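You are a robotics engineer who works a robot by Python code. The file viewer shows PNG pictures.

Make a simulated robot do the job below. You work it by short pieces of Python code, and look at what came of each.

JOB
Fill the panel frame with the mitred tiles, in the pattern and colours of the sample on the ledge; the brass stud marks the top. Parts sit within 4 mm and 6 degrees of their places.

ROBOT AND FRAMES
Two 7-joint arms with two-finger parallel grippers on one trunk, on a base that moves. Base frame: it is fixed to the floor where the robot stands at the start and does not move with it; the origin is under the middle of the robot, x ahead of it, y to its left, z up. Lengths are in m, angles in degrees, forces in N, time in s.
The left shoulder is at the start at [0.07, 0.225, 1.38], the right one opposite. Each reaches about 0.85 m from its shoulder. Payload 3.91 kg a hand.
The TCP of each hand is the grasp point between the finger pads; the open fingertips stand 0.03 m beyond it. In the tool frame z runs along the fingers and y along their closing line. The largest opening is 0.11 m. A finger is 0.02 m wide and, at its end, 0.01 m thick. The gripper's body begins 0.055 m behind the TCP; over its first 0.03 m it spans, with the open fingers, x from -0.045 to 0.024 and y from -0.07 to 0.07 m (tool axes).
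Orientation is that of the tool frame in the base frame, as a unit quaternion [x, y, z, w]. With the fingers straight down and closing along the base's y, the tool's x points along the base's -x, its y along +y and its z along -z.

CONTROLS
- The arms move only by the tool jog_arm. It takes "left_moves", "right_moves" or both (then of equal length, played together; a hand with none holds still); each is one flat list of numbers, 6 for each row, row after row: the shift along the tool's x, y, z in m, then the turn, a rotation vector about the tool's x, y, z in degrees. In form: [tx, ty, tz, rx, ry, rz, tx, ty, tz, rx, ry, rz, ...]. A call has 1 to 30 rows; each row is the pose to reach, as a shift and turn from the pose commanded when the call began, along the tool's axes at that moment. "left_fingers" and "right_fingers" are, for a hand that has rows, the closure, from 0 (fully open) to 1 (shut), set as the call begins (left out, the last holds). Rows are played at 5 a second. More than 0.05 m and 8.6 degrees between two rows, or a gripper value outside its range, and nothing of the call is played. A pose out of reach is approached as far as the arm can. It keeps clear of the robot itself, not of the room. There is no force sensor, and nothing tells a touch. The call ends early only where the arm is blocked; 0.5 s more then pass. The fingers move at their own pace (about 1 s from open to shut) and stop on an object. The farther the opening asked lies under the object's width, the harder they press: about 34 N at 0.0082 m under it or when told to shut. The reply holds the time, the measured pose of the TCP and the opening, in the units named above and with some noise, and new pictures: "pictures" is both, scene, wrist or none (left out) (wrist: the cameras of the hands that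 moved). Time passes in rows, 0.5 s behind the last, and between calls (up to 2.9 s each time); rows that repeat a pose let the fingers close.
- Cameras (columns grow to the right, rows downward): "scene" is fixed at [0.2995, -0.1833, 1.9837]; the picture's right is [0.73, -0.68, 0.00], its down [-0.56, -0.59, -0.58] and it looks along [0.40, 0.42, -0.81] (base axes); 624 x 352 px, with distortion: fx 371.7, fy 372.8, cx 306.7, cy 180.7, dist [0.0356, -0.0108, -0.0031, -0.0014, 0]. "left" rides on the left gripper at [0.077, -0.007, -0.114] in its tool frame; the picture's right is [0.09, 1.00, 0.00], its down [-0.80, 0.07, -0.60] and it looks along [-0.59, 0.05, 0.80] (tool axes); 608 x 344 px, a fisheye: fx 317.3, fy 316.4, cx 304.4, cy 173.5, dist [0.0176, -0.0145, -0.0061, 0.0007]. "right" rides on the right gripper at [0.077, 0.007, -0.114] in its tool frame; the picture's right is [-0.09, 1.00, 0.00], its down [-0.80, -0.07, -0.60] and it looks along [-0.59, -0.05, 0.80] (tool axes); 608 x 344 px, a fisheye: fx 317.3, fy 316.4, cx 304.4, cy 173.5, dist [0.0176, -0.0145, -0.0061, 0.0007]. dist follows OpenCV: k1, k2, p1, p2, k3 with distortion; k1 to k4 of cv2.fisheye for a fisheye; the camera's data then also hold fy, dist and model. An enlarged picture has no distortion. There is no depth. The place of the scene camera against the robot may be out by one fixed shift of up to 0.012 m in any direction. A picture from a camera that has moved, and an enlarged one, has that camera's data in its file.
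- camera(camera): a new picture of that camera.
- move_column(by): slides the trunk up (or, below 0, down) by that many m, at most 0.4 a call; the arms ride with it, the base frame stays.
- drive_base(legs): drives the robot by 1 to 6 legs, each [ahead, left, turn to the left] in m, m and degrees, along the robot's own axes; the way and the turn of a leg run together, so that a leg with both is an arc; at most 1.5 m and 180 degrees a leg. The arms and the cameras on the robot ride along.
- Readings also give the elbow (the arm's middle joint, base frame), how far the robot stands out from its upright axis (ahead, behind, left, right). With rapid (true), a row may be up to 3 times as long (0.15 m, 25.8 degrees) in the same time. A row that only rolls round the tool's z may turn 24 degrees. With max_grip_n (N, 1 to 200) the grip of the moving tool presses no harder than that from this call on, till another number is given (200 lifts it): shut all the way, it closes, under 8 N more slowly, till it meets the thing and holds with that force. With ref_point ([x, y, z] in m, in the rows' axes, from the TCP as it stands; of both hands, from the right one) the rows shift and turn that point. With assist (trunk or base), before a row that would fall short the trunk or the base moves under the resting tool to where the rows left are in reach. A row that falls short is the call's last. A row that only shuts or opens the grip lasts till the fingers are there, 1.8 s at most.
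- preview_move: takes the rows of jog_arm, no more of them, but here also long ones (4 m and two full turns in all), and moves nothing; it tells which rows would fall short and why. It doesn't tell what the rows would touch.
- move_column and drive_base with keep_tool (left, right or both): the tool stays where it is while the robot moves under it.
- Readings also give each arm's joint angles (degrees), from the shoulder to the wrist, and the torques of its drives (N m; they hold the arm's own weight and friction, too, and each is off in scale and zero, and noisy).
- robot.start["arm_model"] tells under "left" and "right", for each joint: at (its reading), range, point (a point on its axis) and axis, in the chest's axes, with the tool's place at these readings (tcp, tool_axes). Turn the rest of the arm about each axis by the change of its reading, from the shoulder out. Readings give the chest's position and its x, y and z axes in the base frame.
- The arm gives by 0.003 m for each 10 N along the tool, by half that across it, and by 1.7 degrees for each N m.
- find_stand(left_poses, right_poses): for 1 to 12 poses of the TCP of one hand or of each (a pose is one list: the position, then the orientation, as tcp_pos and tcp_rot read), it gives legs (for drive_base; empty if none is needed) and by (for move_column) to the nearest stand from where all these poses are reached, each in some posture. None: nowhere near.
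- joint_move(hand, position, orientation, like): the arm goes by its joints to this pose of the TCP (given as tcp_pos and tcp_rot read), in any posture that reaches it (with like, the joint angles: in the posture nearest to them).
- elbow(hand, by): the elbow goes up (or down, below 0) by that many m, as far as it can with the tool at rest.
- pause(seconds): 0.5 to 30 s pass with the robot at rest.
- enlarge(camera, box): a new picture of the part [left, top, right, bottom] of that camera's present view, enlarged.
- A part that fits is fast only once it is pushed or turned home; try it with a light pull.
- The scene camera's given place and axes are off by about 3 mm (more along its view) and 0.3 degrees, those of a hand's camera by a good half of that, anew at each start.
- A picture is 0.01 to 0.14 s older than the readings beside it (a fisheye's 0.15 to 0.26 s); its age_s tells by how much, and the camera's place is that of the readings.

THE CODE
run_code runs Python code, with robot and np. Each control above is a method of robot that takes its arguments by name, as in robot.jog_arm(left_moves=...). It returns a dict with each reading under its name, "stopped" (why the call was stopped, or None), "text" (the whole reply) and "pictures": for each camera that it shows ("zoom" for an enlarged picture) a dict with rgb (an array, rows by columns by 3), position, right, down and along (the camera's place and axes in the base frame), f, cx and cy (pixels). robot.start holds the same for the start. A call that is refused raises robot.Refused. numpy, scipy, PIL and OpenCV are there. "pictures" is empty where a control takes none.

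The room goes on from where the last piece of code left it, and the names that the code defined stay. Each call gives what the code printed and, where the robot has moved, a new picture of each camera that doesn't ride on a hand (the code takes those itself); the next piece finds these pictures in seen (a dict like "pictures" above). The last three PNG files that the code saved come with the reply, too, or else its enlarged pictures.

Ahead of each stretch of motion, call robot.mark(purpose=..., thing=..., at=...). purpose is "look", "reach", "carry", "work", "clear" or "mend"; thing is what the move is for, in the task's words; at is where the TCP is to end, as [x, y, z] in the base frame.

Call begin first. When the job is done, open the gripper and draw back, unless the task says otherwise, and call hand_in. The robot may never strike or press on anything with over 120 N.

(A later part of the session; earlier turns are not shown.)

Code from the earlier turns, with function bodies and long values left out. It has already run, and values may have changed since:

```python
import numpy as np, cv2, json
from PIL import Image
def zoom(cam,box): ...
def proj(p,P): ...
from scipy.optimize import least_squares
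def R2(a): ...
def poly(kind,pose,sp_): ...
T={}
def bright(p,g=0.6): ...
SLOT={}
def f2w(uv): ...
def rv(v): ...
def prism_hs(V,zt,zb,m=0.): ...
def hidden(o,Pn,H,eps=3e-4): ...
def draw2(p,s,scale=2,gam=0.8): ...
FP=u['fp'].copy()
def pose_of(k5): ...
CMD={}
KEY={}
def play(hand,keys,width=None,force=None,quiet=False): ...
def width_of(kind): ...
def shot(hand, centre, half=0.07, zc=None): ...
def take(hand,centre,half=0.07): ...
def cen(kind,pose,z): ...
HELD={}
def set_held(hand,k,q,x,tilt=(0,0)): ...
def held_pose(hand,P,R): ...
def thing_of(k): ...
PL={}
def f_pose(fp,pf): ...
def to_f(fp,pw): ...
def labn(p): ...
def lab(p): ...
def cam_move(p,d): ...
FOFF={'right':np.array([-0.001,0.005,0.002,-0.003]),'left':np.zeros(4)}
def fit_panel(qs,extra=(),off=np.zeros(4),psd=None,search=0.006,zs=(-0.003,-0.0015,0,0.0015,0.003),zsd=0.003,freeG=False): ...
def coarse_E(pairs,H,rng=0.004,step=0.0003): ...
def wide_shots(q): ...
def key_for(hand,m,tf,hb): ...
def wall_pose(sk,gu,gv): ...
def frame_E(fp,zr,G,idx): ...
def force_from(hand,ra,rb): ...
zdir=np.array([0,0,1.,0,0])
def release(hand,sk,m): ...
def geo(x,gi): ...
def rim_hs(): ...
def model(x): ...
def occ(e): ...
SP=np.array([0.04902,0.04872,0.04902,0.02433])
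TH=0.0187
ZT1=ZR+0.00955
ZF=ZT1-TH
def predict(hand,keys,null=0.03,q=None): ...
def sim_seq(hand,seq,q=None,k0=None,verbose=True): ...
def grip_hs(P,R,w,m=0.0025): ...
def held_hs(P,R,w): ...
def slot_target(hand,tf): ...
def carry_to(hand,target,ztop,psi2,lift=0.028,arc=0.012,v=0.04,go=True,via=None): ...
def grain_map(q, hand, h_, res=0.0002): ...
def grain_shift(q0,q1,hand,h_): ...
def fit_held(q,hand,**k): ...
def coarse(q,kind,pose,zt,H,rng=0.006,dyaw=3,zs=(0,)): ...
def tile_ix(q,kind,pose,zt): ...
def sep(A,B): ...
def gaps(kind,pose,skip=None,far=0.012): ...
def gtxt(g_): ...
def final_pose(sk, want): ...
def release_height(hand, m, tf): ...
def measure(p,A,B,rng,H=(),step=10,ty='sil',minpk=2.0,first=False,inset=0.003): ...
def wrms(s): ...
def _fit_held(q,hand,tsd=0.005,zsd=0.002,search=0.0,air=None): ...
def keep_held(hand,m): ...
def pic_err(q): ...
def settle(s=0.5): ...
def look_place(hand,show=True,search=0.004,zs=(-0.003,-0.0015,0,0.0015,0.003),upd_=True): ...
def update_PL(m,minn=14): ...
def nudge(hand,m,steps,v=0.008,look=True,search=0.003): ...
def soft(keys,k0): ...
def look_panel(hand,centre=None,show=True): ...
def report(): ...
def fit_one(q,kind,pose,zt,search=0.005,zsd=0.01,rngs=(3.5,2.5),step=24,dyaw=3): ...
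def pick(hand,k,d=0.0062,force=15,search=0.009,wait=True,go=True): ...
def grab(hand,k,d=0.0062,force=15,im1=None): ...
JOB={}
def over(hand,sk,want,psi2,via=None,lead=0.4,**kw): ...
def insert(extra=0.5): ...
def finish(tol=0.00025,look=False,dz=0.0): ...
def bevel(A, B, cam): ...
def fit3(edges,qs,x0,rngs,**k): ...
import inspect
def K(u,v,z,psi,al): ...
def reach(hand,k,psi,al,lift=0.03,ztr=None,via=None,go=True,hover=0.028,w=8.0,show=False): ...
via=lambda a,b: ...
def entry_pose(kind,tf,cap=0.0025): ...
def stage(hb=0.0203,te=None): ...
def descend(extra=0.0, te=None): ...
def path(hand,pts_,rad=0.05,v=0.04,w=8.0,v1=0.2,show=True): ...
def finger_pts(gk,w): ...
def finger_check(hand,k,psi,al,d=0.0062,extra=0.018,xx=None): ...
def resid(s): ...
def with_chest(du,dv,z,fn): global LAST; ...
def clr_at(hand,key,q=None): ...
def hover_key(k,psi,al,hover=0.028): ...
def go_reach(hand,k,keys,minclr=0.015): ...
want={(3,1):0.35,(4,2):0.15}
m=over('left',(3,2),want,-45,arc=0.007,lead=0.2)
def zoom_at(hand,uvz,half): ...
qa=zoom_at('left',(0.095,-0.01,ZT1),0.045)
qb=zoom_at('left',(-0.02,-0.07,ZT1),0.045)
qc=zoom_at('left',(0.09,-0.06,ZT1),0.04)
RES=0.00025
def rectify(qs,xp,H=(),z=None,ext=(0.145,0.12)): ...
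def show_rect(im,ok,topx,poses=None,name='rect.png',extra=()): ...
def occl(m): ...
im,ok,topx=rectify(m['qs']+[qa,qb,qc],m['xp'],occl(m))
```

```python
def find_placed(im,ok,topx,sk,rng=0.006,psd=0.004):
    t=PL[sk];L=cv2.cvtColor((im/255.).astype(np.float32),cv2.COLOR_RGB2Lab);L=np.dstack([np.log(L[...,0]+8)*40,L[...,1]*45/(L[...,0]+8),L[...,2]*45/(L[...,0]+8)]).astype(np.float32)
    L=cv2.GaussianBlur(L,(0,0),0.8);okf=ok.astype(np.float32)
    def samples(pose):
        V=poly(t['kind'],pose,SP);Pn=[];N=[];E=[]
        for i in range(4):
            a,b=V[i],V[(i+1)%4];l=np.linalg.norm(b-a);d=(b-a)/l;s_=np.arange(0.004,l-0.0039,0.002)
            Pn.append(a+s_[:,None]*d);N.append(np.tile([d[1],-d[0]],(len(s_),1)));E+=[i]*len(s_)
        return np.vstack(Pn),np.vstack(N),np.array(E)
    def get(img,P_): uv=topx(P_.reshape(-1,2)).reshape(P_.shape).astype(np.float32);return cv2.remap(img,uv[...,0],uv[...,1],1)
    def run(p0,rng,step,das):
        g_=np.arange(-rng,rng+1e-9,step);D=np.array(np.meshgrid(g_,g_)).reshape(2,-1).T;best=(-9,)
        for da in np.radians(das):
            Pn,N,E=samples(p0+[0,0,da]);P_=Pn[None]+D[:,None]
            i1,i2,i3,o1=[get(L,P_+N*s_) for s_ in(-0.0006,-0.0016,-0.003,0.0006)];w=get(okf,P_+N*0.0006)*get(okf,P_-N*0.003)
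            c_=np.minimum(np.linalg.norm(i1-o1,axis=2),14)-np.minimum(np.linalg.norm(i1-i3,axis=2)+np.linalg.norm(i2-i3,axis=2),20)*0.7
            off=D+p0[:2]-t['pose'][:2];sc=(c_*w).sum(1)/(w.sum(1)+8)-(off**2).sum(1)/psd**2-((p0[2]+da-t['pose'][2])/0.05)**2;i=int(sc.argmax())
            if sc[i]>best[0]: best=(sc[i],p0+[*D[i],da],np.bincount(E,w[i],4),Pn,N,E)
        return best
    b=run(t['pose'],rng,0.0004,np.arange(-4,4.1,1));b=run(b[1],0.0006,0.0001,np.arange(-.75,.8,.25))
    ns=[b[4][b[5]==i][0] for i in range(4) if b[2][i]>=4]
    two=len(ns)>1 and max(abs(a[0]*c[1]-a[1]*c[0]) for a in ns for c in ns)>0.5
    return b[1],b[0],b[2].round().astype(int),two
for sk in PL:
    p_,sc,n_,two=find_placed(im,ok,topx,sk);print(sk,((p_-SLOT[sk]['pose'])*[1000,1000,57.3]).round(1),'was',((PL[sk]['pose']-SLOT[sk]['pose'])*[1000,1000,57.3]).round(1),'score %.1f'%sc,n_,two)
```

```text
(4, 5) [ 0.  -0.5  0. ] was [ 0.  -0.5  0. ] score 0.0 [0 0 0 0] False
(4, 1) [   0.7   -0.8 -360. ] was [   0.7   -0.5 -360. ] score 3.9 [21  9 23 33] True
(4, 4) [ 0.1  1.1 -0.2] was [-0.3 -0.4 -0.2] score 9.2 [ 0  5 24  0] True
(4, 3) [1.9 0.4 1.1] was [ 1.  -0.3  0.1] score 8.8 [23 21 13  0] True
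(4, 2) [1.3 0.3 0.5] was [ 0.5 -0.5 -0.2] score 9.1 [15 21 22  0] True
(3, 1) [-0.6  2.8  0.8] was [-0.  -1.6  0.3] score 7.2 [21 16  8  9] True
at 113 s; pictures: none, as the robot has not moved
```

```python
def refind(qs,xp,H,thr=0.0006,verbose=True):
    im,ok,topx=rectify(qs,xp,H);ch=[]
    for sk in PL:
        if ok[tuple(np.round(topx([cen(PL[sk]['kind'],PL[sk]['pose'],0)[:2]])[0][::-1]).astype(int))] or True:
            p_,sc,n_,two=find_placed(im,ok,topx,sk,rng=0.006 if PL[sk].get('fresh',True) else 0.0036);d_=p_-PL[sk]['pose']
            if n_.sum()>=10 and sc>3:
                if two: PL[sk]['fresh']=False
                if np.linalg.norm(d_[:2])>thr or abs(d_[2])>0.018:
                    PL[sk]['pose']=p_;PL[sk]['sd']=0.0005;ch.append('%d%d:(%.1f %.1f %.1f)%s'%(*sk,*(d_*[1000,1000,57.3]),'' if two else '?'))
    if ch and verbose: print('  found moved',*ch)
    return bool(ch)
def look_place(hand,show=True,search=0.004,zs=(-0.003,-0.0015,0,0.0015,0.003),upd_=True):
    kind=T[HELD[hand]['k']]['kind'];hp=held_pose(hand,*CMD[hand])
    q=take(hand,cen(kind,hp[:3],hp[3]),0.075);qs=[q]+wide_shots(q)
    xh,sh=fit_held(q,hand)
    ex=[prism_hs(poly(kind,xh[:3],SP),xh[3],xh[3]-TH,0.0012)]
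    xp,sp_=fit_panel(qs,ex,off=FOFF[hand],search=search,zs=zs);H=grip_hs(*q['tool'],q['w'],0.002)+ex
    if upd_ and refind(qs,xp,H): xp,sp_=fit_panel(qs,ex,off=np.r_[xp[:3]-FP,xp[3]],search=0)
    rel=to_f(xp[:3],xh[:3]);hb=xh[3]-TH-(ZF+xp[3]);npt=sum(map(len,sp_.parts))
    print('held moved',np.round((xh-sh.x0)*[1000,1000,57.3,1000,57.3,57.3],2),'tilt',np.round(np.degrees(xh[4:6]-xp[4:6]),2),'depth %.1f'%((xh[3]-q['key'][2])*1000),'rms %.2f'%sh.rms)
    print('frame',np.round((xp[:3]-FP)*[1000,1000,57.3],2),'dz %.2f'%(xp[3]*1000),'tilt',np.round(np.degrees(xp[4:6]),2),'rms %.2f n %d'%(wrms(sp_),npt),'| tile in frame',np.round(rel*[1000,1000,57.3],2),'bottom %.1f'%(hb*1000))
    FOFF[hand]=np.r_[xp[:3]-FP,xp[3]]
    im=draw2(q,sp_,1,0.7);im2=draw2(q,sh,1,0.7);mk=(im2!=cv2.resize(bright(q,0.7)['rgb'],None,fx=1,fy=1)).any(2);im[mk]=im2[mk]
    m=dict(q=q,qs=qs,xh=xh,xp=xp,sp=sp_,sh=sh,rel=rel,hb=hb,kind=kind,depth=xh[3]-q['key'][2])
    if upd_: update_PL(m)
    v=show_rect(*rectify(qs,xp,H),extra=[(kind,rel,(255,255,0))],name='/tmp/rect_.png' if False else 'place.png')
    im=cv2.resize(im,(912,912),interpolation=cv2.INTER_CUBIC) if im.shape[0]==im.shape[1] else cv2.resize(im,(int(912*im.shape[1]/im.shape[0]),912))
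    Image.fromarray(np.hstack([im,cv2.resize(v,(755,912),interpolation=cv2.INTER_AREA)])).save('place.png')
    print('  gaps',gtxt(gaps(kind,rel)));return m
HELD['left']['xbad']=1
m=JOB['m']=look_place('left');report()
```

```text
found moved 41:(1.0 -0.4 -0.3) 44:(0.5 1.5 0.3) 43:(1.1 0.8 1.3) 42:(0.9 0.9 1.0) 31:(-0.3 4.3 0.3)
held moved [ 0.06 -0.04  0.02 -0.07  0.01  0.02] tilt [-0.33  0.11] depth 5.2 rms 0.61
frame [0.52 2.82 0.34] dz -0.48 tilt [0.01 0.02] rms 0.46 n 272 | tile in frame [ 45.25 -25.51  -0.64] bottom 22.7
  placed tiles differ by 41:(-0.9 0.0 -0.0) 44:(0.4 -0.2 0.2) 43:(-0.7 -0.8 -1.2) 42:(-0.7 -1.0 -1.1)
  gaps 41:4.9 43:-0.2 42:-0.1 31:5.2
(3, 1) greyD off -0.2 2.8 mm 0.6 deg | far:0.7 42:3.8
(4, 1) brownH off 0.9 -0.9 mm -0.2 deg | far:-0.2 right:-0.5 42:0.8
(4, 2) blue1 off 0.8 -0.4 mm -0.0 deg | right:0.1 41:0.8 43:0.2 31:3.8
(4, 3) cream2 off 1.5 -0.2 mm 0.4 deg | right:-0.0 44:2.3 42:0.2
(4, 4) red4 off 0.5 1.0 mm 0.2 deg | right:1.3 45:-0.1 43:2.3
(4, 5) greyF off 0.0 -0.5 mm 0.0 deg | near:0.8 right:-0.0 44:-0.1
at 113 s; pictures: place.png
```

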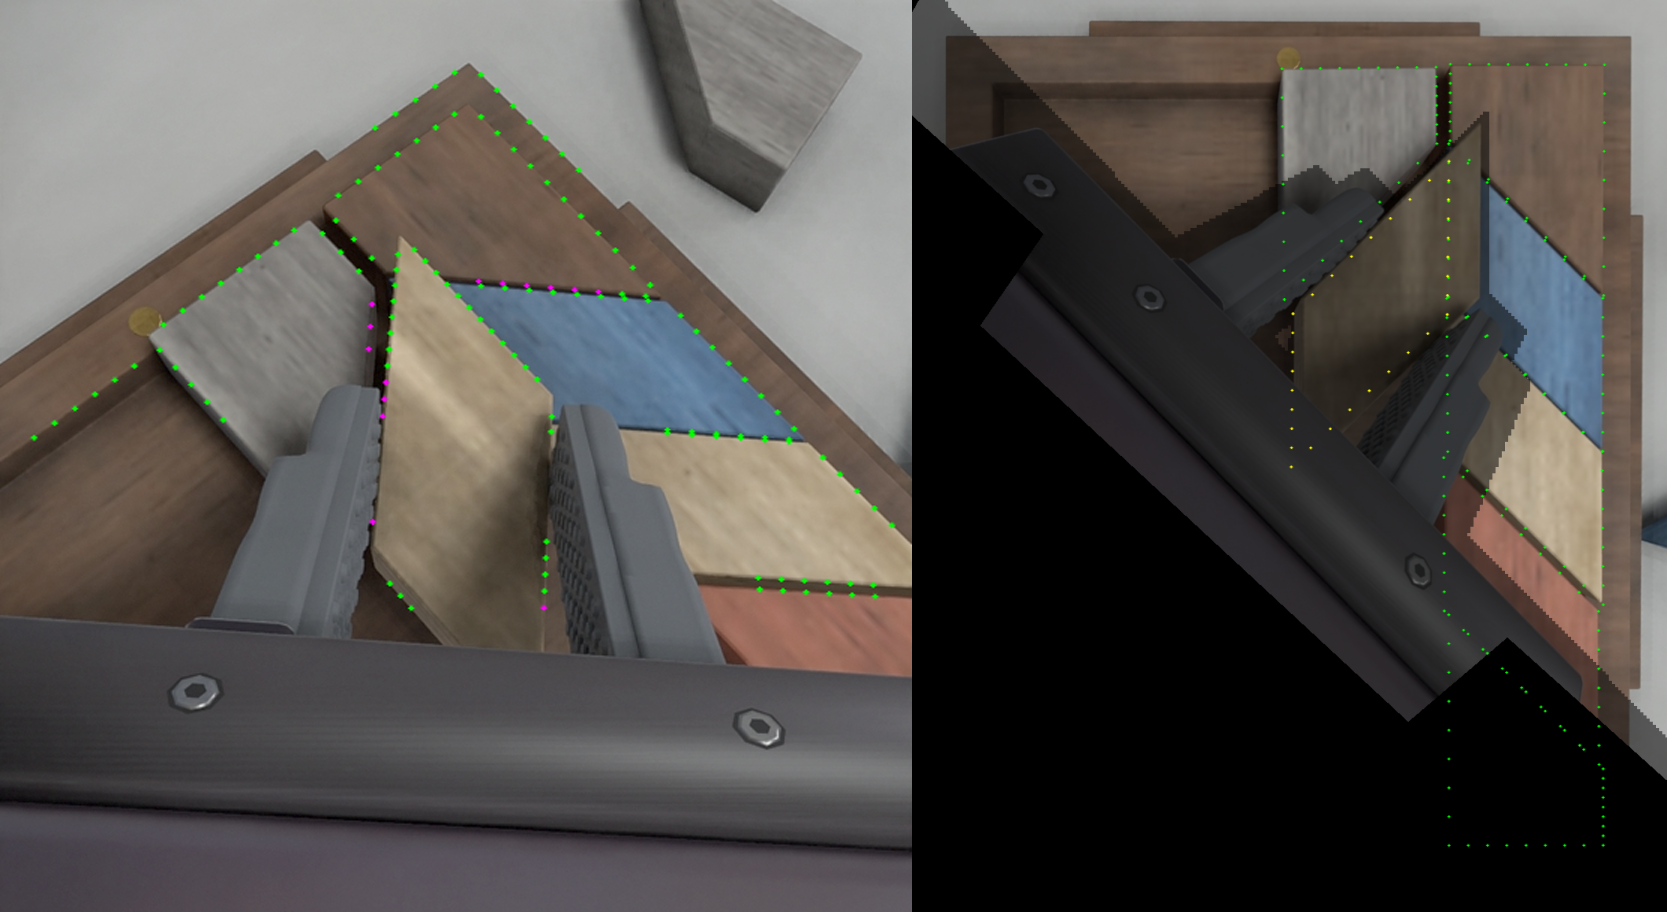

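```python
src=inspect.getsource(find_placed).replace("Pn.append(a+s_[:,None]*d)","Pn.append(a+s_[:,None]*d+0.0003*np.array([-d[1],d[0]]))")
def redef(src,name):
    import linecache;fn='<%s%d>'%(name,np.random.randint(1e6));linecache.cache[fn]=(len(src),None,src.splitlines(True),fn);exec(compile(src,fn,'exec'),globals())
redef(src,'fp');refind.__defaults__=(0.0012,True)
_fit_held.__defaults__=(0.005,0.0003,0.0,None)
src=inspect.getsource(grab).replace("tsd=1e-4,search=0.003","tsd=1e-4,zsd=0.002,search=0.003");redef(src,'grab')
x=m['xh'].copy();c_=cen('/',x[:3],x[3]);d_=(c_-m['q']['position']);x[:2]+=d_[:2]/d_[2]*0.001;x[3]+=0.001
set_held('left','cream1',m['q'],x,x[4:6]*0+m['xp'][4:6])
def final_pose(sk,want):
    # want: neighbour -> gap in mm ('du','dv': offset from the drawn place); the rest stays near the drawn place
    s_=SLOT[sk];kind=s_['kind'];p0=s_['pose']
    def r(x):
        g_=gaps(kind,p0+[x[0]/1000,x[1]/1000,0],far=1);g2=dict(g_,du=x[0]/1000,dv=x[1]/1000)
        return np.r_[[g2[k_]*1000-w_ for k_,w_ in want.items()],[(0 if k_ in want.get('_free',()) else 3)*min(0,v*1000-0.15) for k_,v in g_.items() if k_ not in want],0.05*x]
    x=least_squares(r,np.zeros(2),diff_step=None,x_scale=1,jac='3-point').x;return p0+[x[0]/1000,x[1]/1000,0]
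m=JOB['m']=look_place('left');report()
want=JOB['want']={'du':0.3,(4,2):0.45}
tf=final_pose((3,2),want);te=entry_pose('/',tf);print((tf-SLOT[(3,2)]['pose'])*1000,gtxt(gaps('/',tf)),(te-tf)*1000,gtxt(gaps('/',te)),release_height('left',m,tf))
```

```text
held moved [ 0.3  -0.1  -0.17 -0.53 -0.1   0.59] tilt [-0.11  0.63] depth 5.7 rms 0.54
frame [0.4  2.92 0.34] dz -0.40 tilt [ 0.01 -0.02] rms 0.45 n 271 | tile in frame [ 45.41 -25.47  -0.8 ] bottom 23.1
  gaps 41:4.6 43:-0.0 42:0.0 31:5.0
(3, 1) greyD off -0.2 2.7 mm 0.6 deg | far:0.7 42:3.9
(4, 1) brownH off 0.8 -0.9 mm -0.2 deg | far:-0.1 right:-0.5 42:0.6
(4, 2) blue1 off 0.8 -0.5 mm -0.1 deg | right:-0.0 41:0.6 43:0.1 31:3.9
(4, 3) cream2 off 1.5 -0.3 mm 0.3 deg | right:-0.1 44:2.3 42:0.1
(4, 4) red4 off 0.6 0.9 mm 0.2 deg | right:1.2 45:-0.0 43:2.3
(4, 5) greyF off 0.0 -0.5 mm 0.0 deg | near:0.8 right:-0.0 44:-0.0
[ 0.2993 -0.5552  0.    ] 41:1.7 43:0.1 42:0.7 31:1.9 [-3.2132  2.3723  0.3512] 41:5.7 43:2.5 42:3.0 31:2.5 0.006941010922562274
at 113 s; pictures: place.png
```

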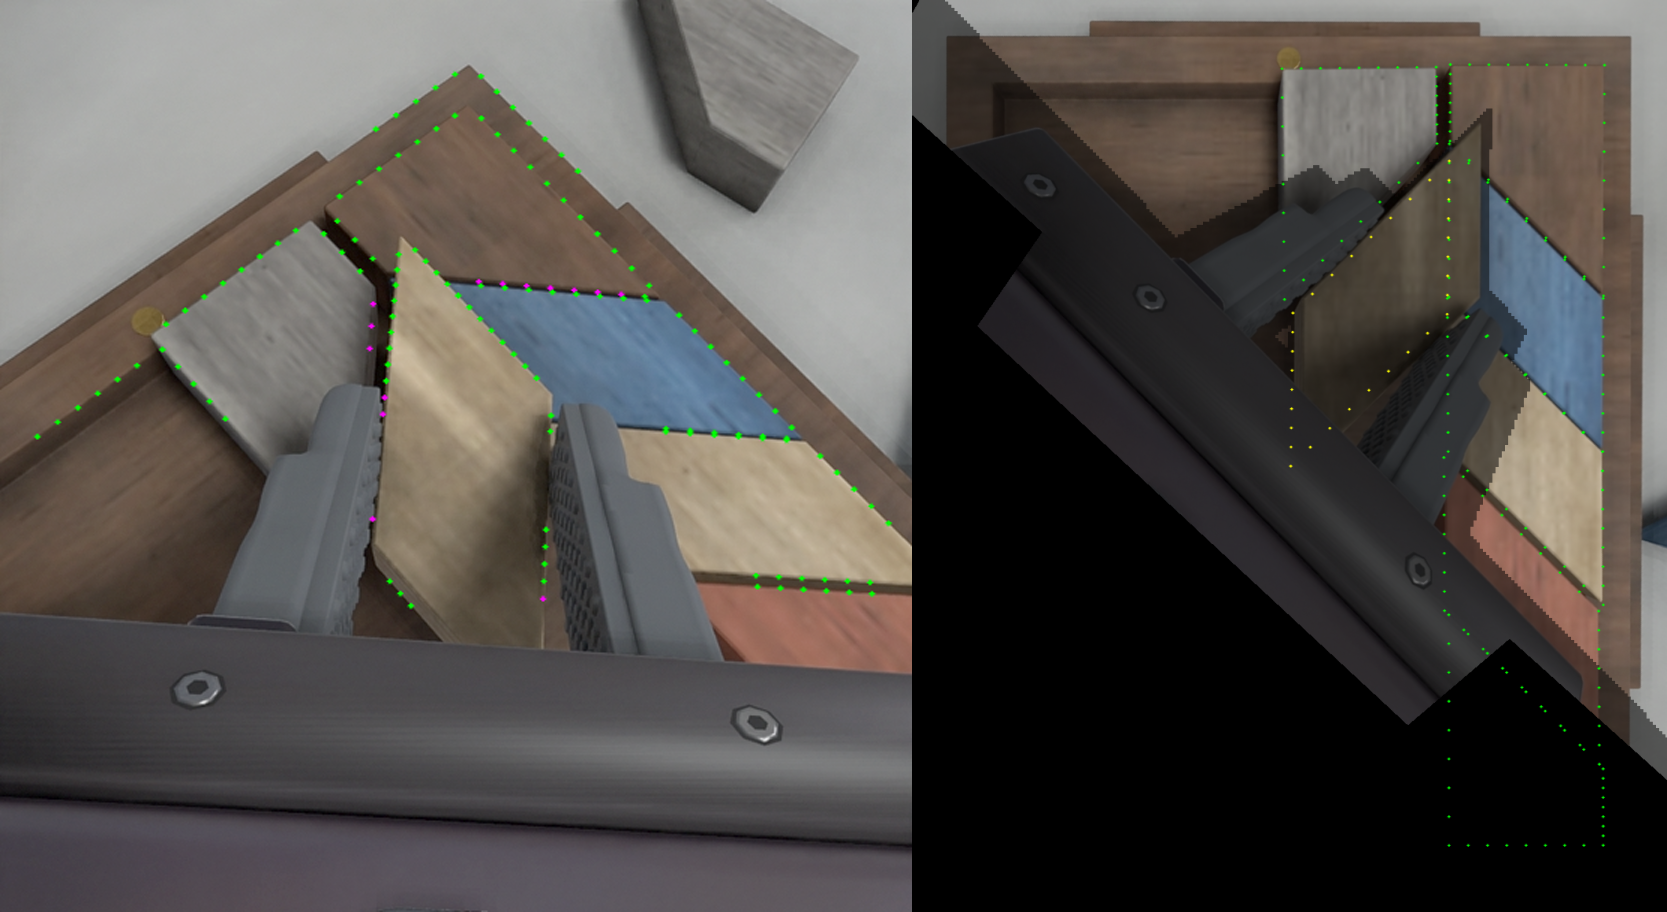

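```python
src=inspect.getsource(nudge).replace("def nudge(hand,m,steps,v=0.008,look=True,search=0.003):","def nudge(hand,m,steps,v=0.008,look=True,search=0.003,force=None):").replace("play(hand,keys)","play(hand,keys,force=force)");redef(src,'nudge')
def insert(extra=0.0,force=5):
    hand,sk,want,m=JOB['hand'],JOB['sk'],JOB['want'],JOB['m'];kind=SLOT[sk]['kind']
    tf=final_pose(sk,want);te=entry_pose(kind,tf);tp=tf+(te-tf)*extra;hr=release_height(hand,m,tf)
    if min(gaps(kind,te).values())<0.0019: raise RuntimeError('tight: stage it')
    h2=min(hr+0.0005,0.007) if hr>0.003 else 0.005
    JOB['m']=m=nudge(hand,m,[(te,min(0.021,m['hb']-0.001)),(te,max(h2,hr)),(tp,max(hr,0.0018))],force=force);return m
def release(hand,sk,m,extra=0.0022):
    k_=HELD[hand]['k'];robot.mark(purpose='clear',thing=thing_of(k_),at=[float(a) for a in pose_of(KEY[hand]+0.03*zdir)[0]])
    play(hand,[KEY[hand]],width=width_of(T[k_]['kind'])+extra)
    p_=m['rel'].copy()
    if T[k_]['kind'] in '/\\': p_[2]=(p_[2]+np.pi/2)%np.pi-np.pi/2
    PL[sk]=dict(k=k_,kind=T[k_]['kind'],pose=p_,sd=0.0005,fresh=True,rel0=p_.copy());T[k_]['placed']=sk;del HELD[hand]
def look_panel(hand,centre=None,half=0.075,search=0.003,zs=(-0.0015,0,0.0015)):
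    q=take(hand,KEY[hand][:3] if centre is None else centre,half);qs=[q]+wide_shots(q);H=grip_hs(*q['tool'],q['w'],0.002)
    xp,sp_=fit_panel(qs,[],off=FOFF[hand],search=search,zs=zs)
    if refind(qs,xp,H): xp,sp_=fit_panel(qs,[],off=np.r_[xp[:3]-FP,xp[3]],search=0)
    m=dict(q=q,qs=qs,xp=xp,sp=sp_)
    print('frame',np.round((xp[:3]-FP)*[1000,1000,57.3],2),'dz %.2f'%(xp[3]*1000),'rms %.2f'%wrms(sp_));update_PL(m)
    v=show_rect(*rectify(qs,xp,H),name='after.png');im=draw2(q,sp_,1,0.7);im=cv2.resize(im,(int(912*im.shape[1]/im.shape[0]),912),interpolation=cv2.INTER_CUBIC)
    Image.fromarray(np.hstack([im,cv2.resize(v,(755,912),interpolation=cv2.INTER_AREA)])).save('after.png');return m
m=insert(extra=0.1)
```

```text
t 113.8 left rows 4 err mm [ 0.5  0.7 -0. ] deg [-0.38 -0.18] w 0.0341 q [85.1, 58.7, -121.9, 91.8, -5.0, 6.8, -100.4] clear [0.095 0.257 0.051] chest z 1.3272
held moved [-0.06 -0.27  0.26 -0.68  0.02 -0.12] tilt [ 0.15 -0.08] depth 5.5 rms 0.60
frame [0.25 2.39 0.28] dz -1.30 tilt [-0.05  0.07] rms 0.56 n 298 | tile in frame [ 49.55 -24.75   0.19] bottom 7.7
  gaps 41:2.6 43:0.9 42:1.4 31:1.9
  commanded [  4.27   0.31 -16.12] missed by [-0.13  0.42  0.74  0.18] F [ 0.3 -0.2 -0.2]
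at 114 s; pictures: scene, place.png
```

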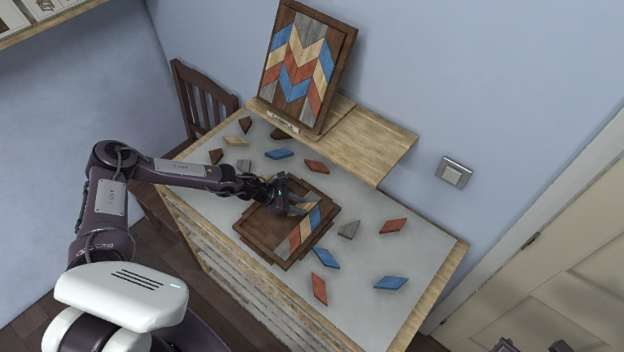

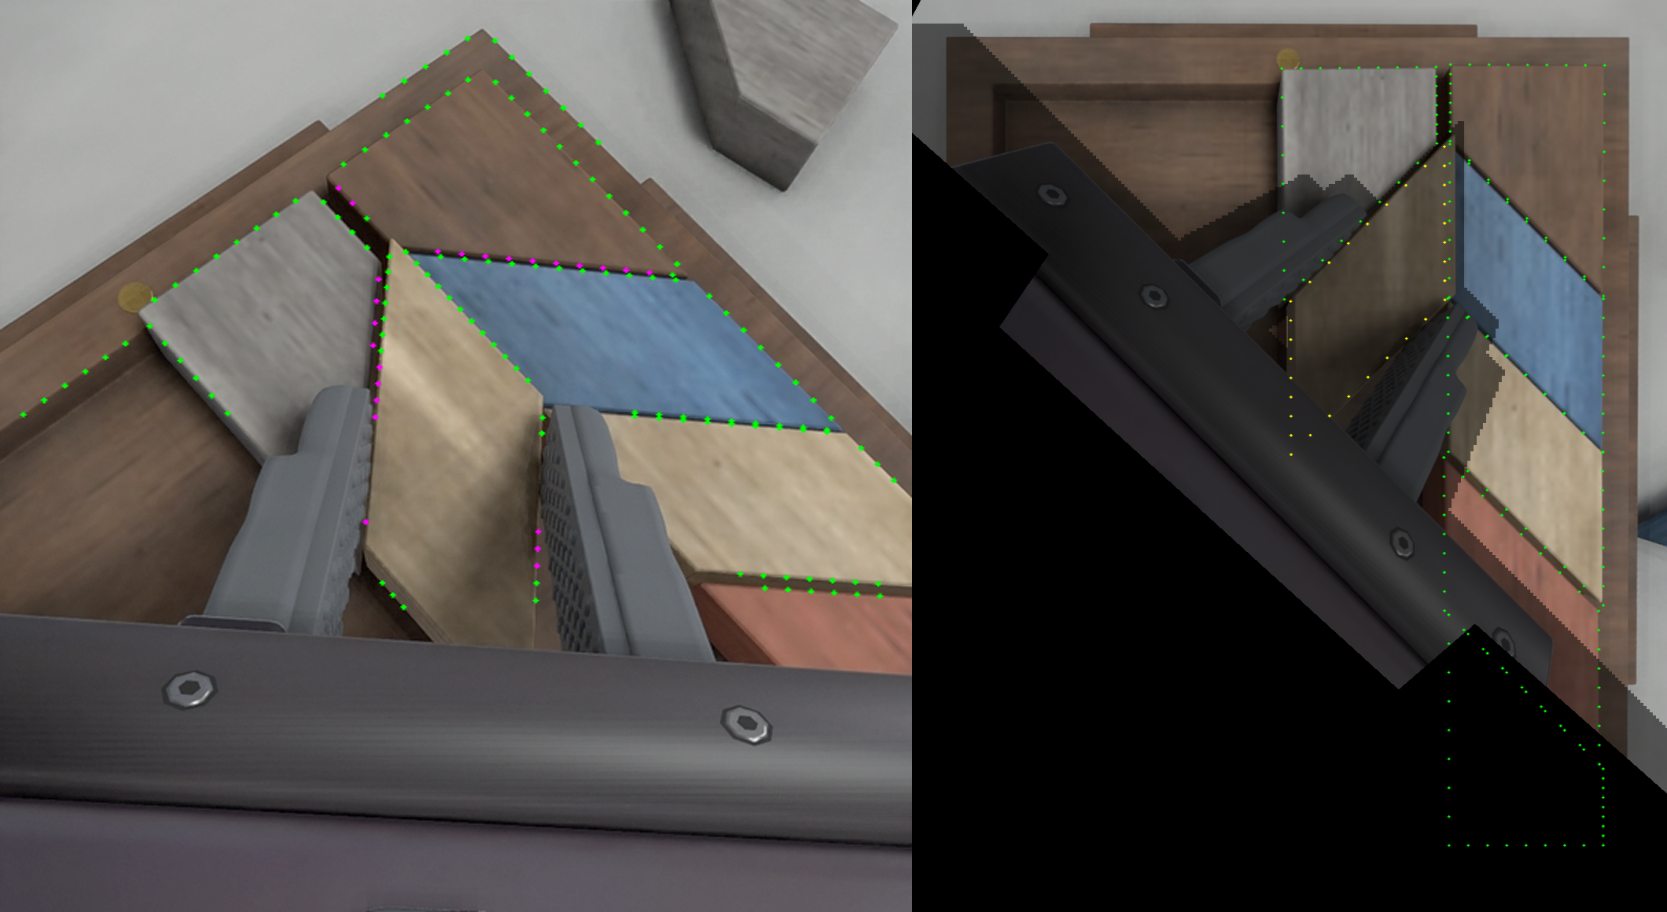

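```python
def landed(hand,sk):
    m=look_panel(hand,centre=np.r_[f2w(cen(PL[sk]['kind'],PL[sk]['pose'],0)[:2])+FOFF[hand][:2],ZT1])
    print('landed',sk,'shift',((PL[sk]['pose']-PL[sk]['rel0'])*[1000,1000,57.3]).round(1),'off',((PL[sk]['pose']-SLOT[sk]['pose'])[:2]*1000).round(1),gtxt(gaps(PL[sk]['kind'],PL[sk]['pose'],skip=sk,far=0.006)));return m
release('left',(3,2),JOB['m']);m=landed('left',(3,2))
```

```text
t 116.2 left rows 1 err mm [ 0.2  0.8 -1.4] deg [0.11 0.17] w 0.0422 q [84.8, 58.9, -121.8, 92.2, -4.4, 5.9, -100.6] clear [0.097 0.258 0.049] chest z 1.3272
frame [0.58 2.3  0.14] dz -0.99 rms 0.57
  placed tiles differ by 32:(-0.4 0.5 0.6)
landed (3, 2) shift [-0.4  0.4  0.5] off [-0.5  0.5] 41:3.3 43:1.4 42:1.8 31:1.9
at 116 s; pictures: scene, after.png
```

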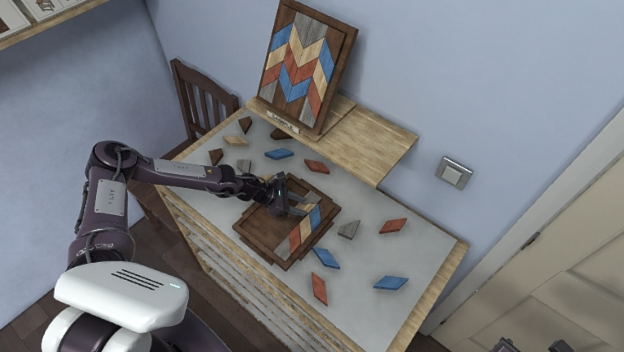

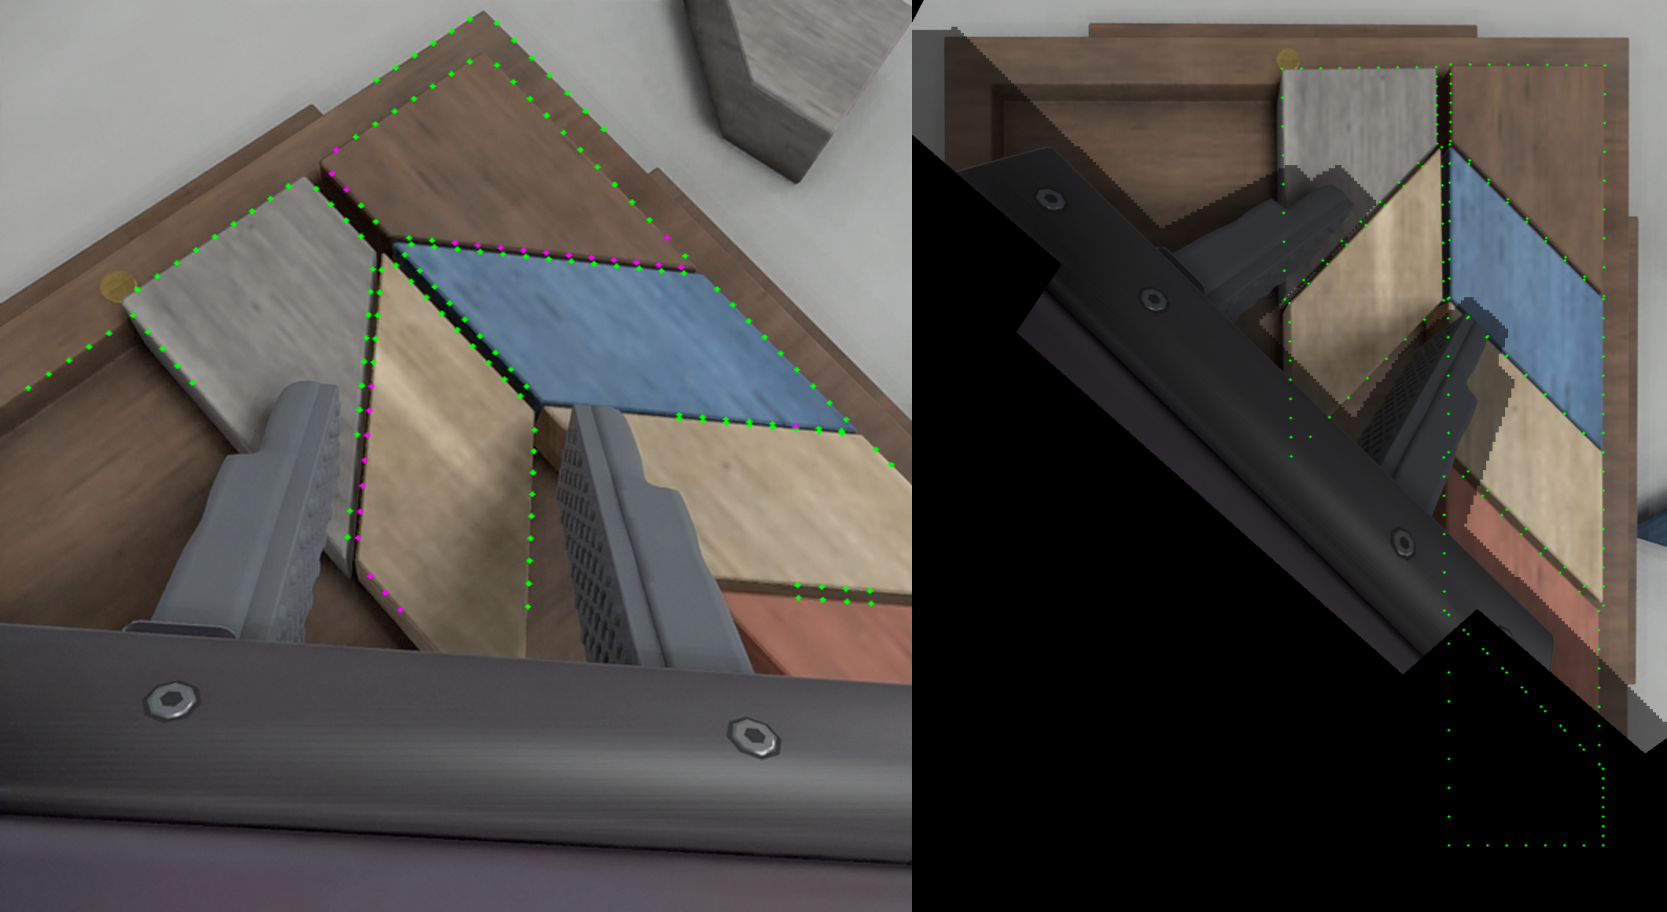

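```python
release.__defaults__=(0.0037,)
k0=KEY['left'];hv=hover_key('red2',-42,50)
a=k0+0.022*zdir;b=hv.copy();b[2]=0.952;b[:2]-=(hv-k0)[:2]*0.1
keys=path('left',[a,b,hv],rad=[0.015,0.02],v1=0.15)
go_reach('left','red2',keys,0.02);pick('left','red2',go=False)
```

```text
11 rows; worst [ 1.    26.344  0.027  0.116  0.062] every row is in reach end q [  76.    5. -109.   42.  -16.    5.  -87.]
[ 0.051 -0.024] 0.95 -44 50 [26.344  0.083  0.257  0.068] [  86.   59. -121.   92.   -7.    7. -100.]
[ 0.064 -0.047] 0.954 -44 50 [28.062  0.071  0.244  0.072] [  86.   56. -119.   91.   -8.    5.  -98.]
[ 0.081 -0.078] 0.954 -44 50 [29.924  0.06   0.228  0.072] [  85.   50. -117.   88.   -9.    2.  -95.]
[ 0.099 -0.11 ] 0.954 -43 50 [31.715  0.051  0.21   0.072] [  84.   44. -115.   84.  -10.    1.  -93.]
[ 0.117 -0.142] 0.953 -43 50 [33.384  0.045  0.193  0.071] [  83.   38. -114.   80.  -11.   -0.  -91.]
[ 0.135 -0.175] 0.953 -43 50 [34.906  0.043  0.176  0.071] [  81.   32. -112.   74.  -12.   -1.  -89.]
[ 0.152 -0.207] 0.953 -42 50 [36.251  0.043  0.158  0.071] [  80.   25. -111.   67.  -14.   -1.  -88.]
[ 0.169 -0.237] 0.952 -42 50 [37.331  0.04   0.142  0.07 ] [  79.   18. -110.   60.  -15.    0.  -87.]
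[ 0.182 -0.26 ] 0.95 -42 50 [35.617  0.031  0.13   0.068] [  78.   13. -109.   52.  -16.    2.  -87.]
[ 0.19  -0.275] 0.946 -42 50 [31.104  0.028  0.121  0.064] [  77.    8. -109.   46.  -16.    4.  -87.]
[ 0.195 -0.283] 0.944 -42 50 [28.432  0.027  0.116  0.062] [  76.    5. -109.   42.  -16.    5.  -87.]
t 118.8 left rows 11 err mm [ 1.  -1.5 -1. ] deg [-0.22  0.05] w 0.0521 q [77.4, 6.4, -110.6, 44.5, -15.2, 4.0, -85.2] clear [0.027 0.115 0.061] chest z 1.3296
tile off [ 2.46  2.29  0.25 -3.  ] rms 0.16 n 37
at 119 s; pictures: scene, pick.png
```

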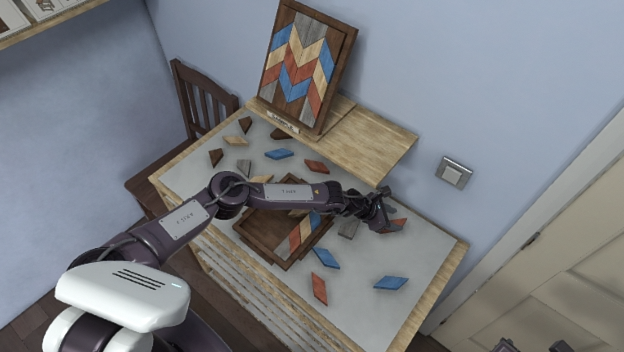

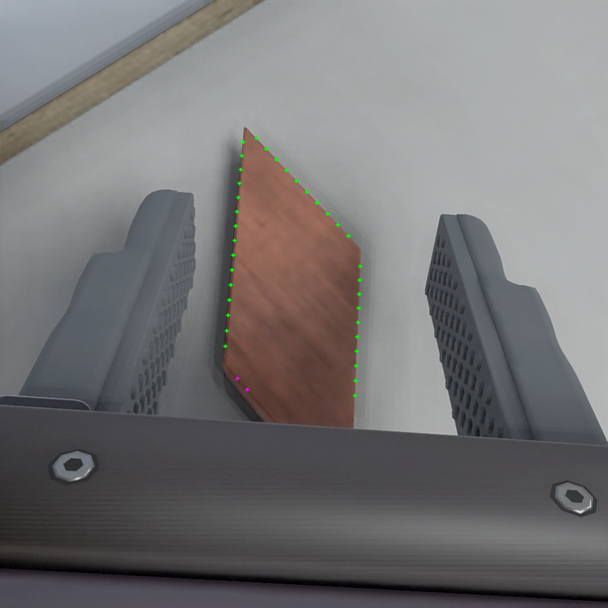

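```python
grab('left','red2',d=0.006)
want={(3,2):0.3,(4,3):0.45}
m=over('left',(3,3),want,-45,arc=0.006,lead=0.2)
```

```text
t 121.3 left rows 4 err mm [-0.8  0.8  2.1] deg [-0.06 -0.18] w 0.0521 q [73.7, 3.4, -111.3, 37.8, -12.8, 5.9, -86.3] clear [0.047 0.115 0.033] chest z 1.3296
t 123.4 left rows 1 err mm [-1.   0.9  2.1] deg [-0.1  0.1] w 0.0339 q [73.5, 3.5, -111.3, 37.7, -12.7, 6.0, -86.4] clear [0.048 0.115 0.033] chest z 1.3297
gripped: shift [ 1.19 -0.64  0.14 -0.93] depth 5.1 rms 0.30
final [ 0.5398 -0.4623] 44:0.1 43:0.4 42:1.4 32:0.0 | entry [-6.8121  3.3274] 44:2.5 43:3.8 32:2.5
carry 12 rows; worst [28.232  0.026  0.116  0.05 ] every row is in reach end q [  82.   70. -117.  104.   -9.    3. -107.]
t 126.9 left rows 12 err mm [ 0.8 -0.3 -0.2] deg [ 0.23 -0.31] w 0.0339 q [88.1, 69.4, -123.6, 105.6, -7.1, 2.1, -104.8] clear [0.131 0.314 0.068] chest z 1.326
held moved [-0.07  0.07 -0.22 -0.    0.09  0.02] tilt [0.69 0.31] depth 5.1 rms 0.57
frame [0.41 1.99 0.2 ] dz -1.00 tilt [-0.08 -0.16] rms 0.42 n 407 | tile in frame [ -7.87 -20.81 179.84] bottom 24.5
  placed tiles differ by 45:(-0.2 -0.3 0.1) 41:(-0.2 0.4 -0.2) 44:(-0.1 -0.4 0.2) 31:(0.2 0.4 -0.0) 32:(0.1 0.5 0.3)
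  gaps 44:3.7 43:5.0 32:2.8
at 127 s; pictures: scene, pick.png, place.png
```

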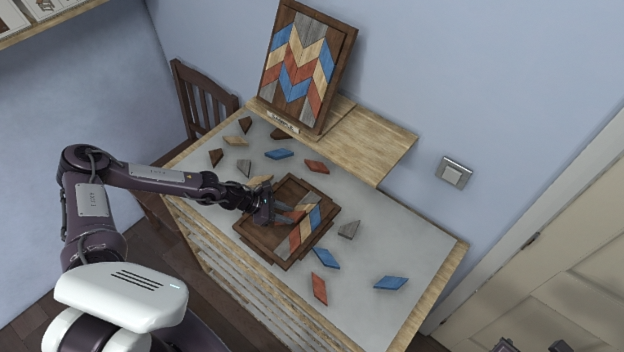

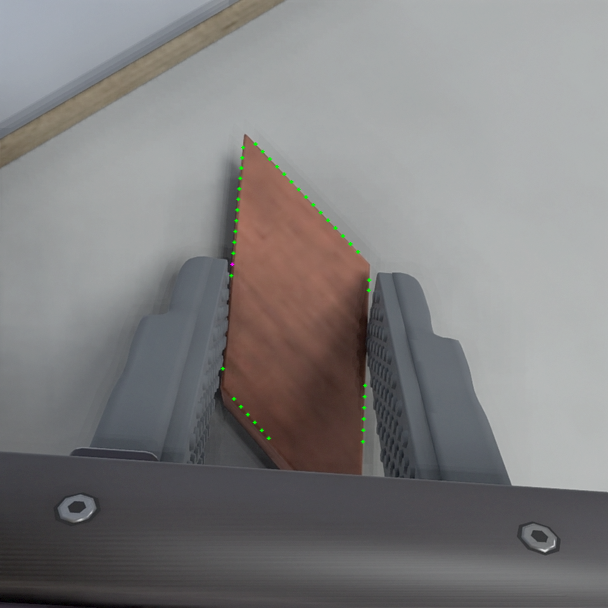

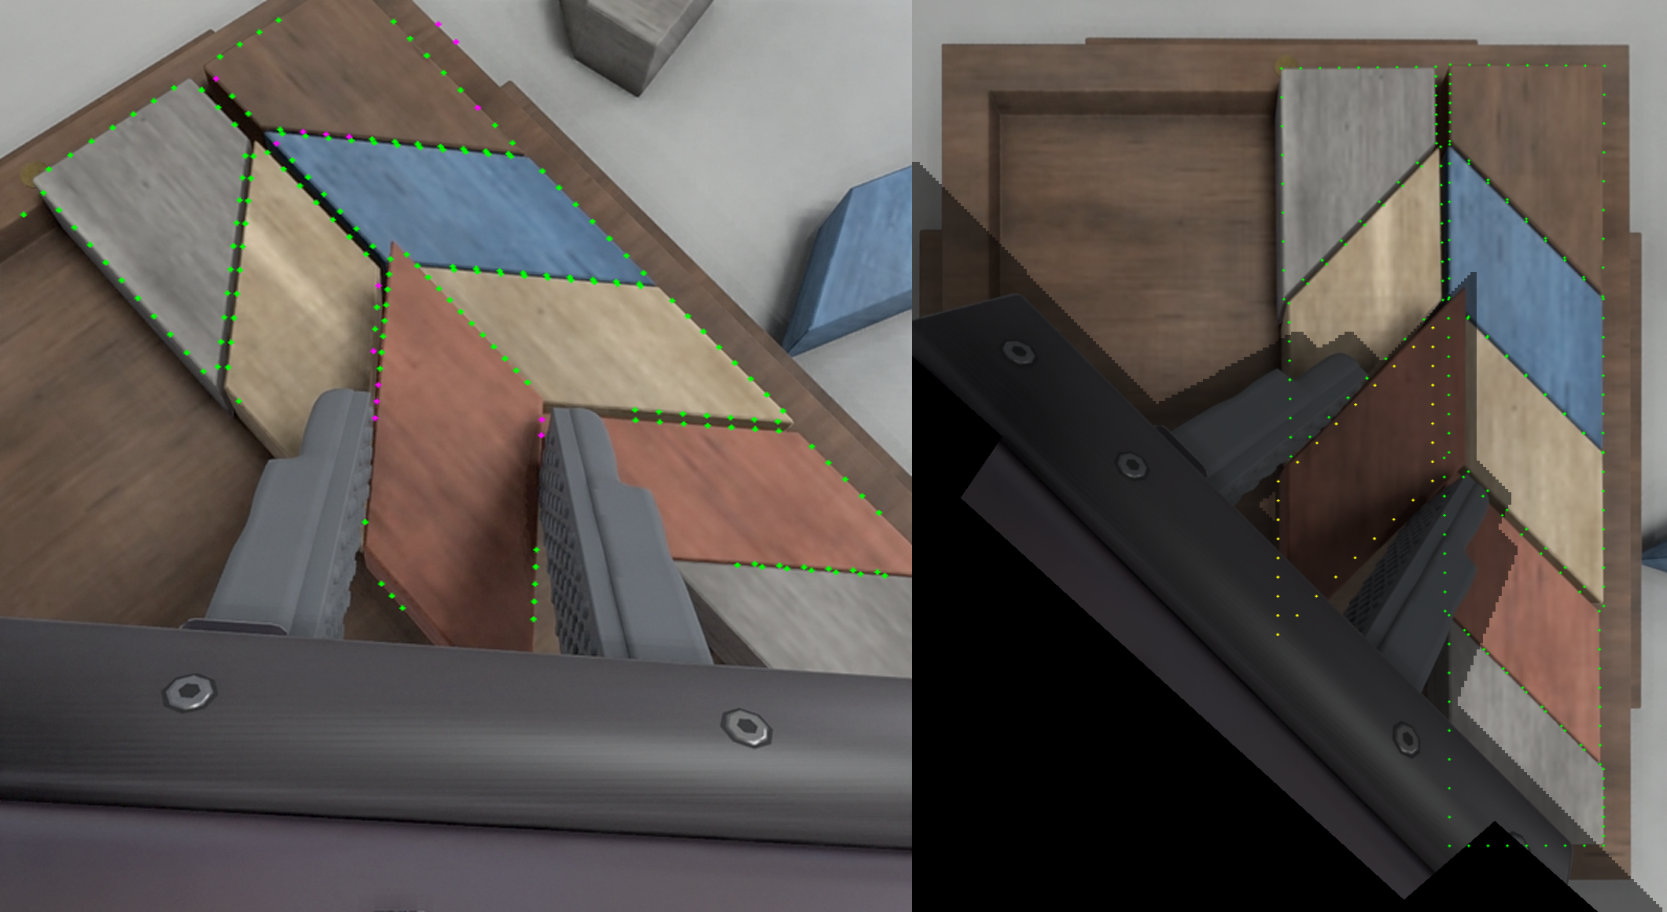

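```python
JOB['want']={'du':0.2,'dv':-0.1}
tf=final_pose((3,3),JOB['want']);print((tf-SLOT[(3,3)]['pose'])*1000,gtxt(gaps('/',tf)))
m=insert(extra=0.0)
```

```text
[ 0.1264 -0.175   0.    ] 44:0.2 43:0.9 42:1.9 32:0.1
t 128.9 left rows 5 err mm [-0.4  0.5  0.7] deg [0.05 0.16] w 0.0343 q [84.9, 66.2, -123.4, 102.1, -3.8, 2.5, -104.7] clear [0.134 0.308 0.05 ] chest z 1.326
held moved [-0.24 -0.1   0.12 -0.08  0.04 -0.27] tilt [ 0.41 -0.26] depth 5.0 rms 0.40
frame [0.42 1.71 0.15] dz -1.50 tilt [-0.21 -0.18] rms 0.46 n 403 | tile in frame [ -0.1  -24.77 179.98] bottom 6.8
  placed tiles differ by 41:(-0.3 0.2 -0.1) 44:(-0.0 -0.3 0.0)
  gaps 44:0.3 43:1.2 42:2.2 32:0.1
  commanded [  8.    -4.21 -18.21] missed by [-0.23  0.25  0.43 -0.04] F [ 0.8 -0.4 -0.9]
at 129 s; pictures: scene, place.png
```

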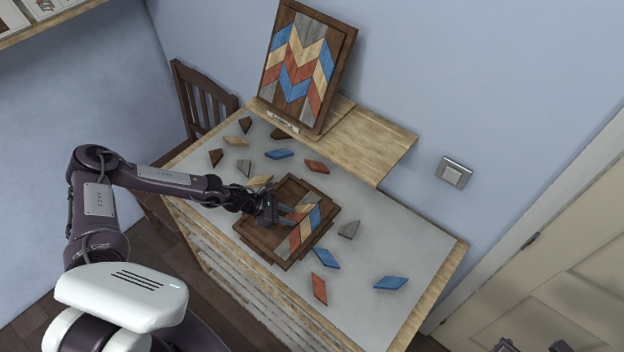

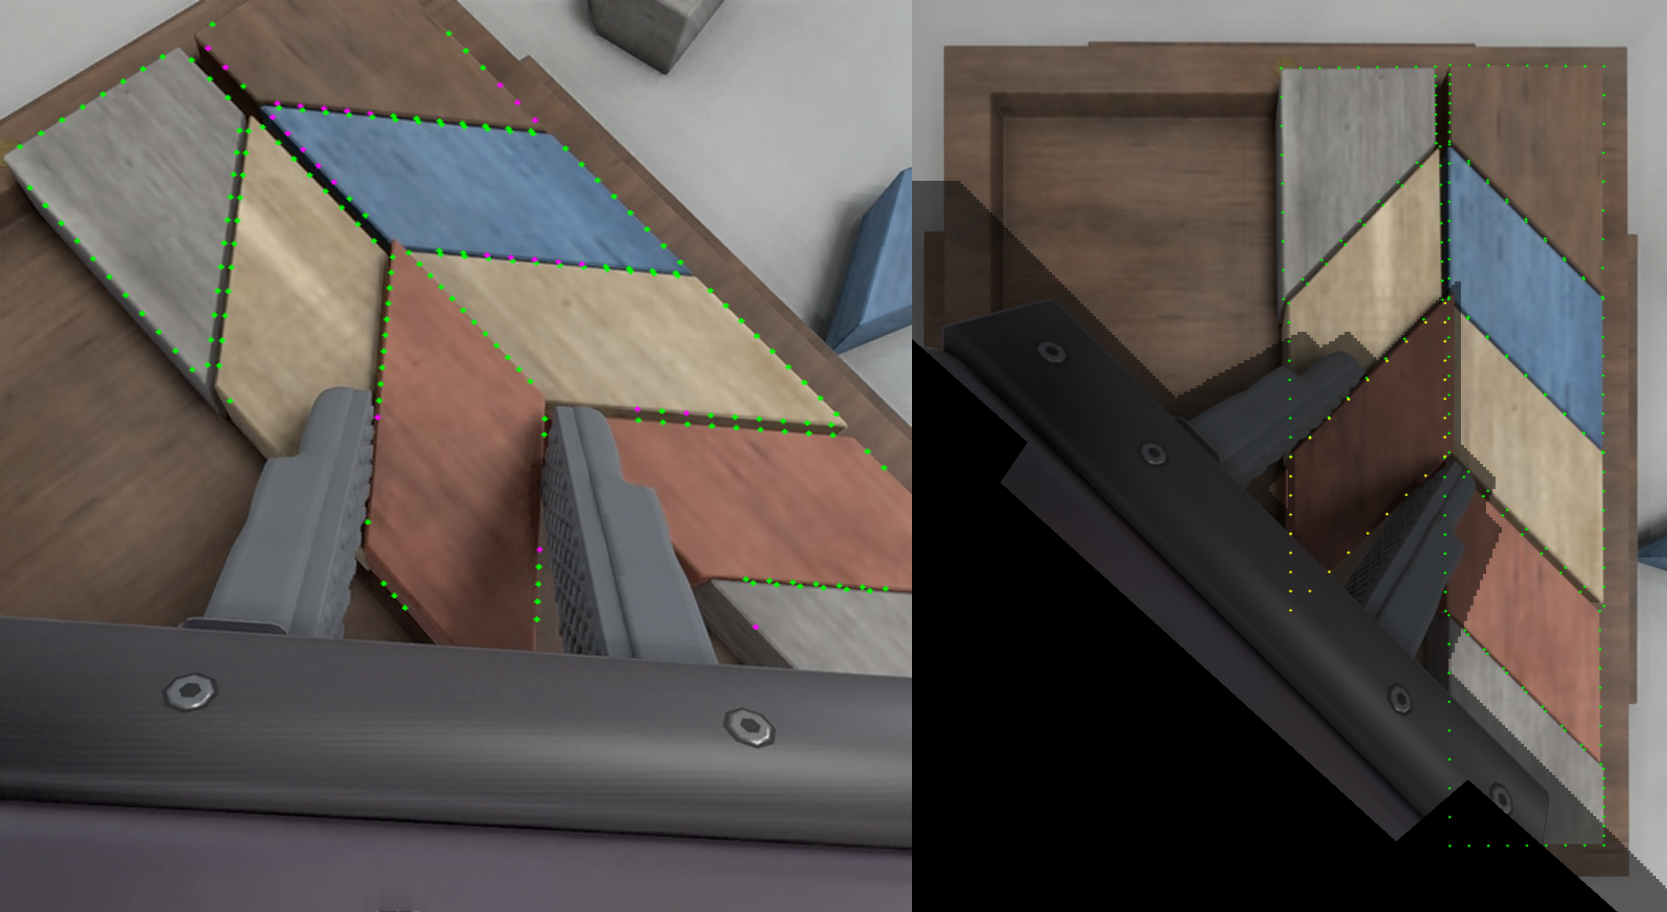

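```python
release('left',(3,3),JOB['m']);m=landed('left',(3,3))
print(finger_check('left','blue2',-57,38))
sim_seq('left',[('blue2',(3,4),-57,-45,38)]);sim_seq('left',[('blue2',(3,4),-57,-45,42)])
keys=reach('left','blue2',-57,40,lift=0.025,ztr=0.96,go=False,show=True)
```

```text
t 130.7 left rows 1 err mm [-0.1  0.1  0.7] deg [-0.08  0.04] w 0.0449 q [85.0, 66.1, -123.4, 102.0, -4.0, 2.5, -104.5] clear [0.134 0.307 0.051] chest z 1.326
frame [0.24 1.78 0.15] dz -1.26 rms 0.50
  placed tiles differ by 41:(-0.4 0.1 0.1) 32:(0.2 0.3 -0.2) 33:(-0.5 -0.2 0.1)
landed (3, 3) shift [-0.4 -0.2  0. ] off [-0.5 -0.1] 44:0.0 43:1.0 42:2.3 32:0.7
{'frame': np.float64(235.3)}
blue2   (3, 4) a38 ok 1 mg 25 clr 0.084 [  79.    5. -108.   68.  -30.   -7.  -86.] [  82.   69. -113.  110.  -24.   -6. -103.]
blue2   (3, 4) a42 ok 1 mg 25 clr 0.088 [  77.    8. -108.   70.  -25.   -9.  -88.] [  79.   71. -113.  110.  -18.   -4. -106.]
reach blue2 12 rows; worst [25.05   0.081  0.255  0.069] every row is in reach end q [  82.    8. -108.   73.  -29.   -8.  -84.]
[ 0.    -0.024] 0.951 -45 50 [25.05   0.124  0.307  0.069] [  87.   67. -122.  103.   -7.    3. -104.]
[ 0.002 -0.052] 0.96 -46 49 [26.735  0.115  0.303  0.079] [  87.   64. -120.  105.  -10.    0. -102.]
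[ 0.005 -0.091] 0.961 -47 48 [28.396  0.109  0.297  0.081] [  87.   59. -119.  104.  -12.   -3.  -99.]
[ 0.008 -0.13 ] 0.961 -48 47 [30.13   0.103  0.291  0.083] [  87.   53. -117.  103.  -14.   -6.  -96.]
[ 0.012 -0.169] 0.962 -50 46 [31.894  0.097  0.285  0.085] [  86.   46. -115.  101.  -17.   -8.  -93.]
[ 0.015 -0.208] 0.962 -51 45 [33.639  0.091  0.28   0.087] [  86.   40. -113.   99.  -19.  -10.  -90.]
[ 0.018 -0.247] 0.962 -52 44 [35.314  0.085  0.274  0.089] [  85.   33. -112.   95.  -22.  -11.  -87.]
[ 0.021 -0.286] 0.963 -54 43 [36.863  0.081  0.268  0.09 ] [  85.   26. -110.   90.  -25.  -10.  -85.]
[ 0.024 -0.324] 0.963 -55 42 [38.204  0.09   0.263  0.092] [  85.   19. -109.   85.  -28.  -10.  -84.]
[ 0.026 -0.354] 0.962 -56 41 [36.268  0.103  0.258  0.091] [  84.   13. -108.   79.  -30.   -9.  -83.]
[ 0.027 -0.371] 0.952 -56 40 [32.508  0.1    0.256  0.082] [  83.   10. -108.   75.  -30.   -8.  -84.]
[ 0.028 -0.378] 0.944 -57 40 [30.772  0.1    0.255  0.074] [  82.    8. -108.   73.  -29.   -8.  -84.]
at 131 s; pictures: scene, after.png
```

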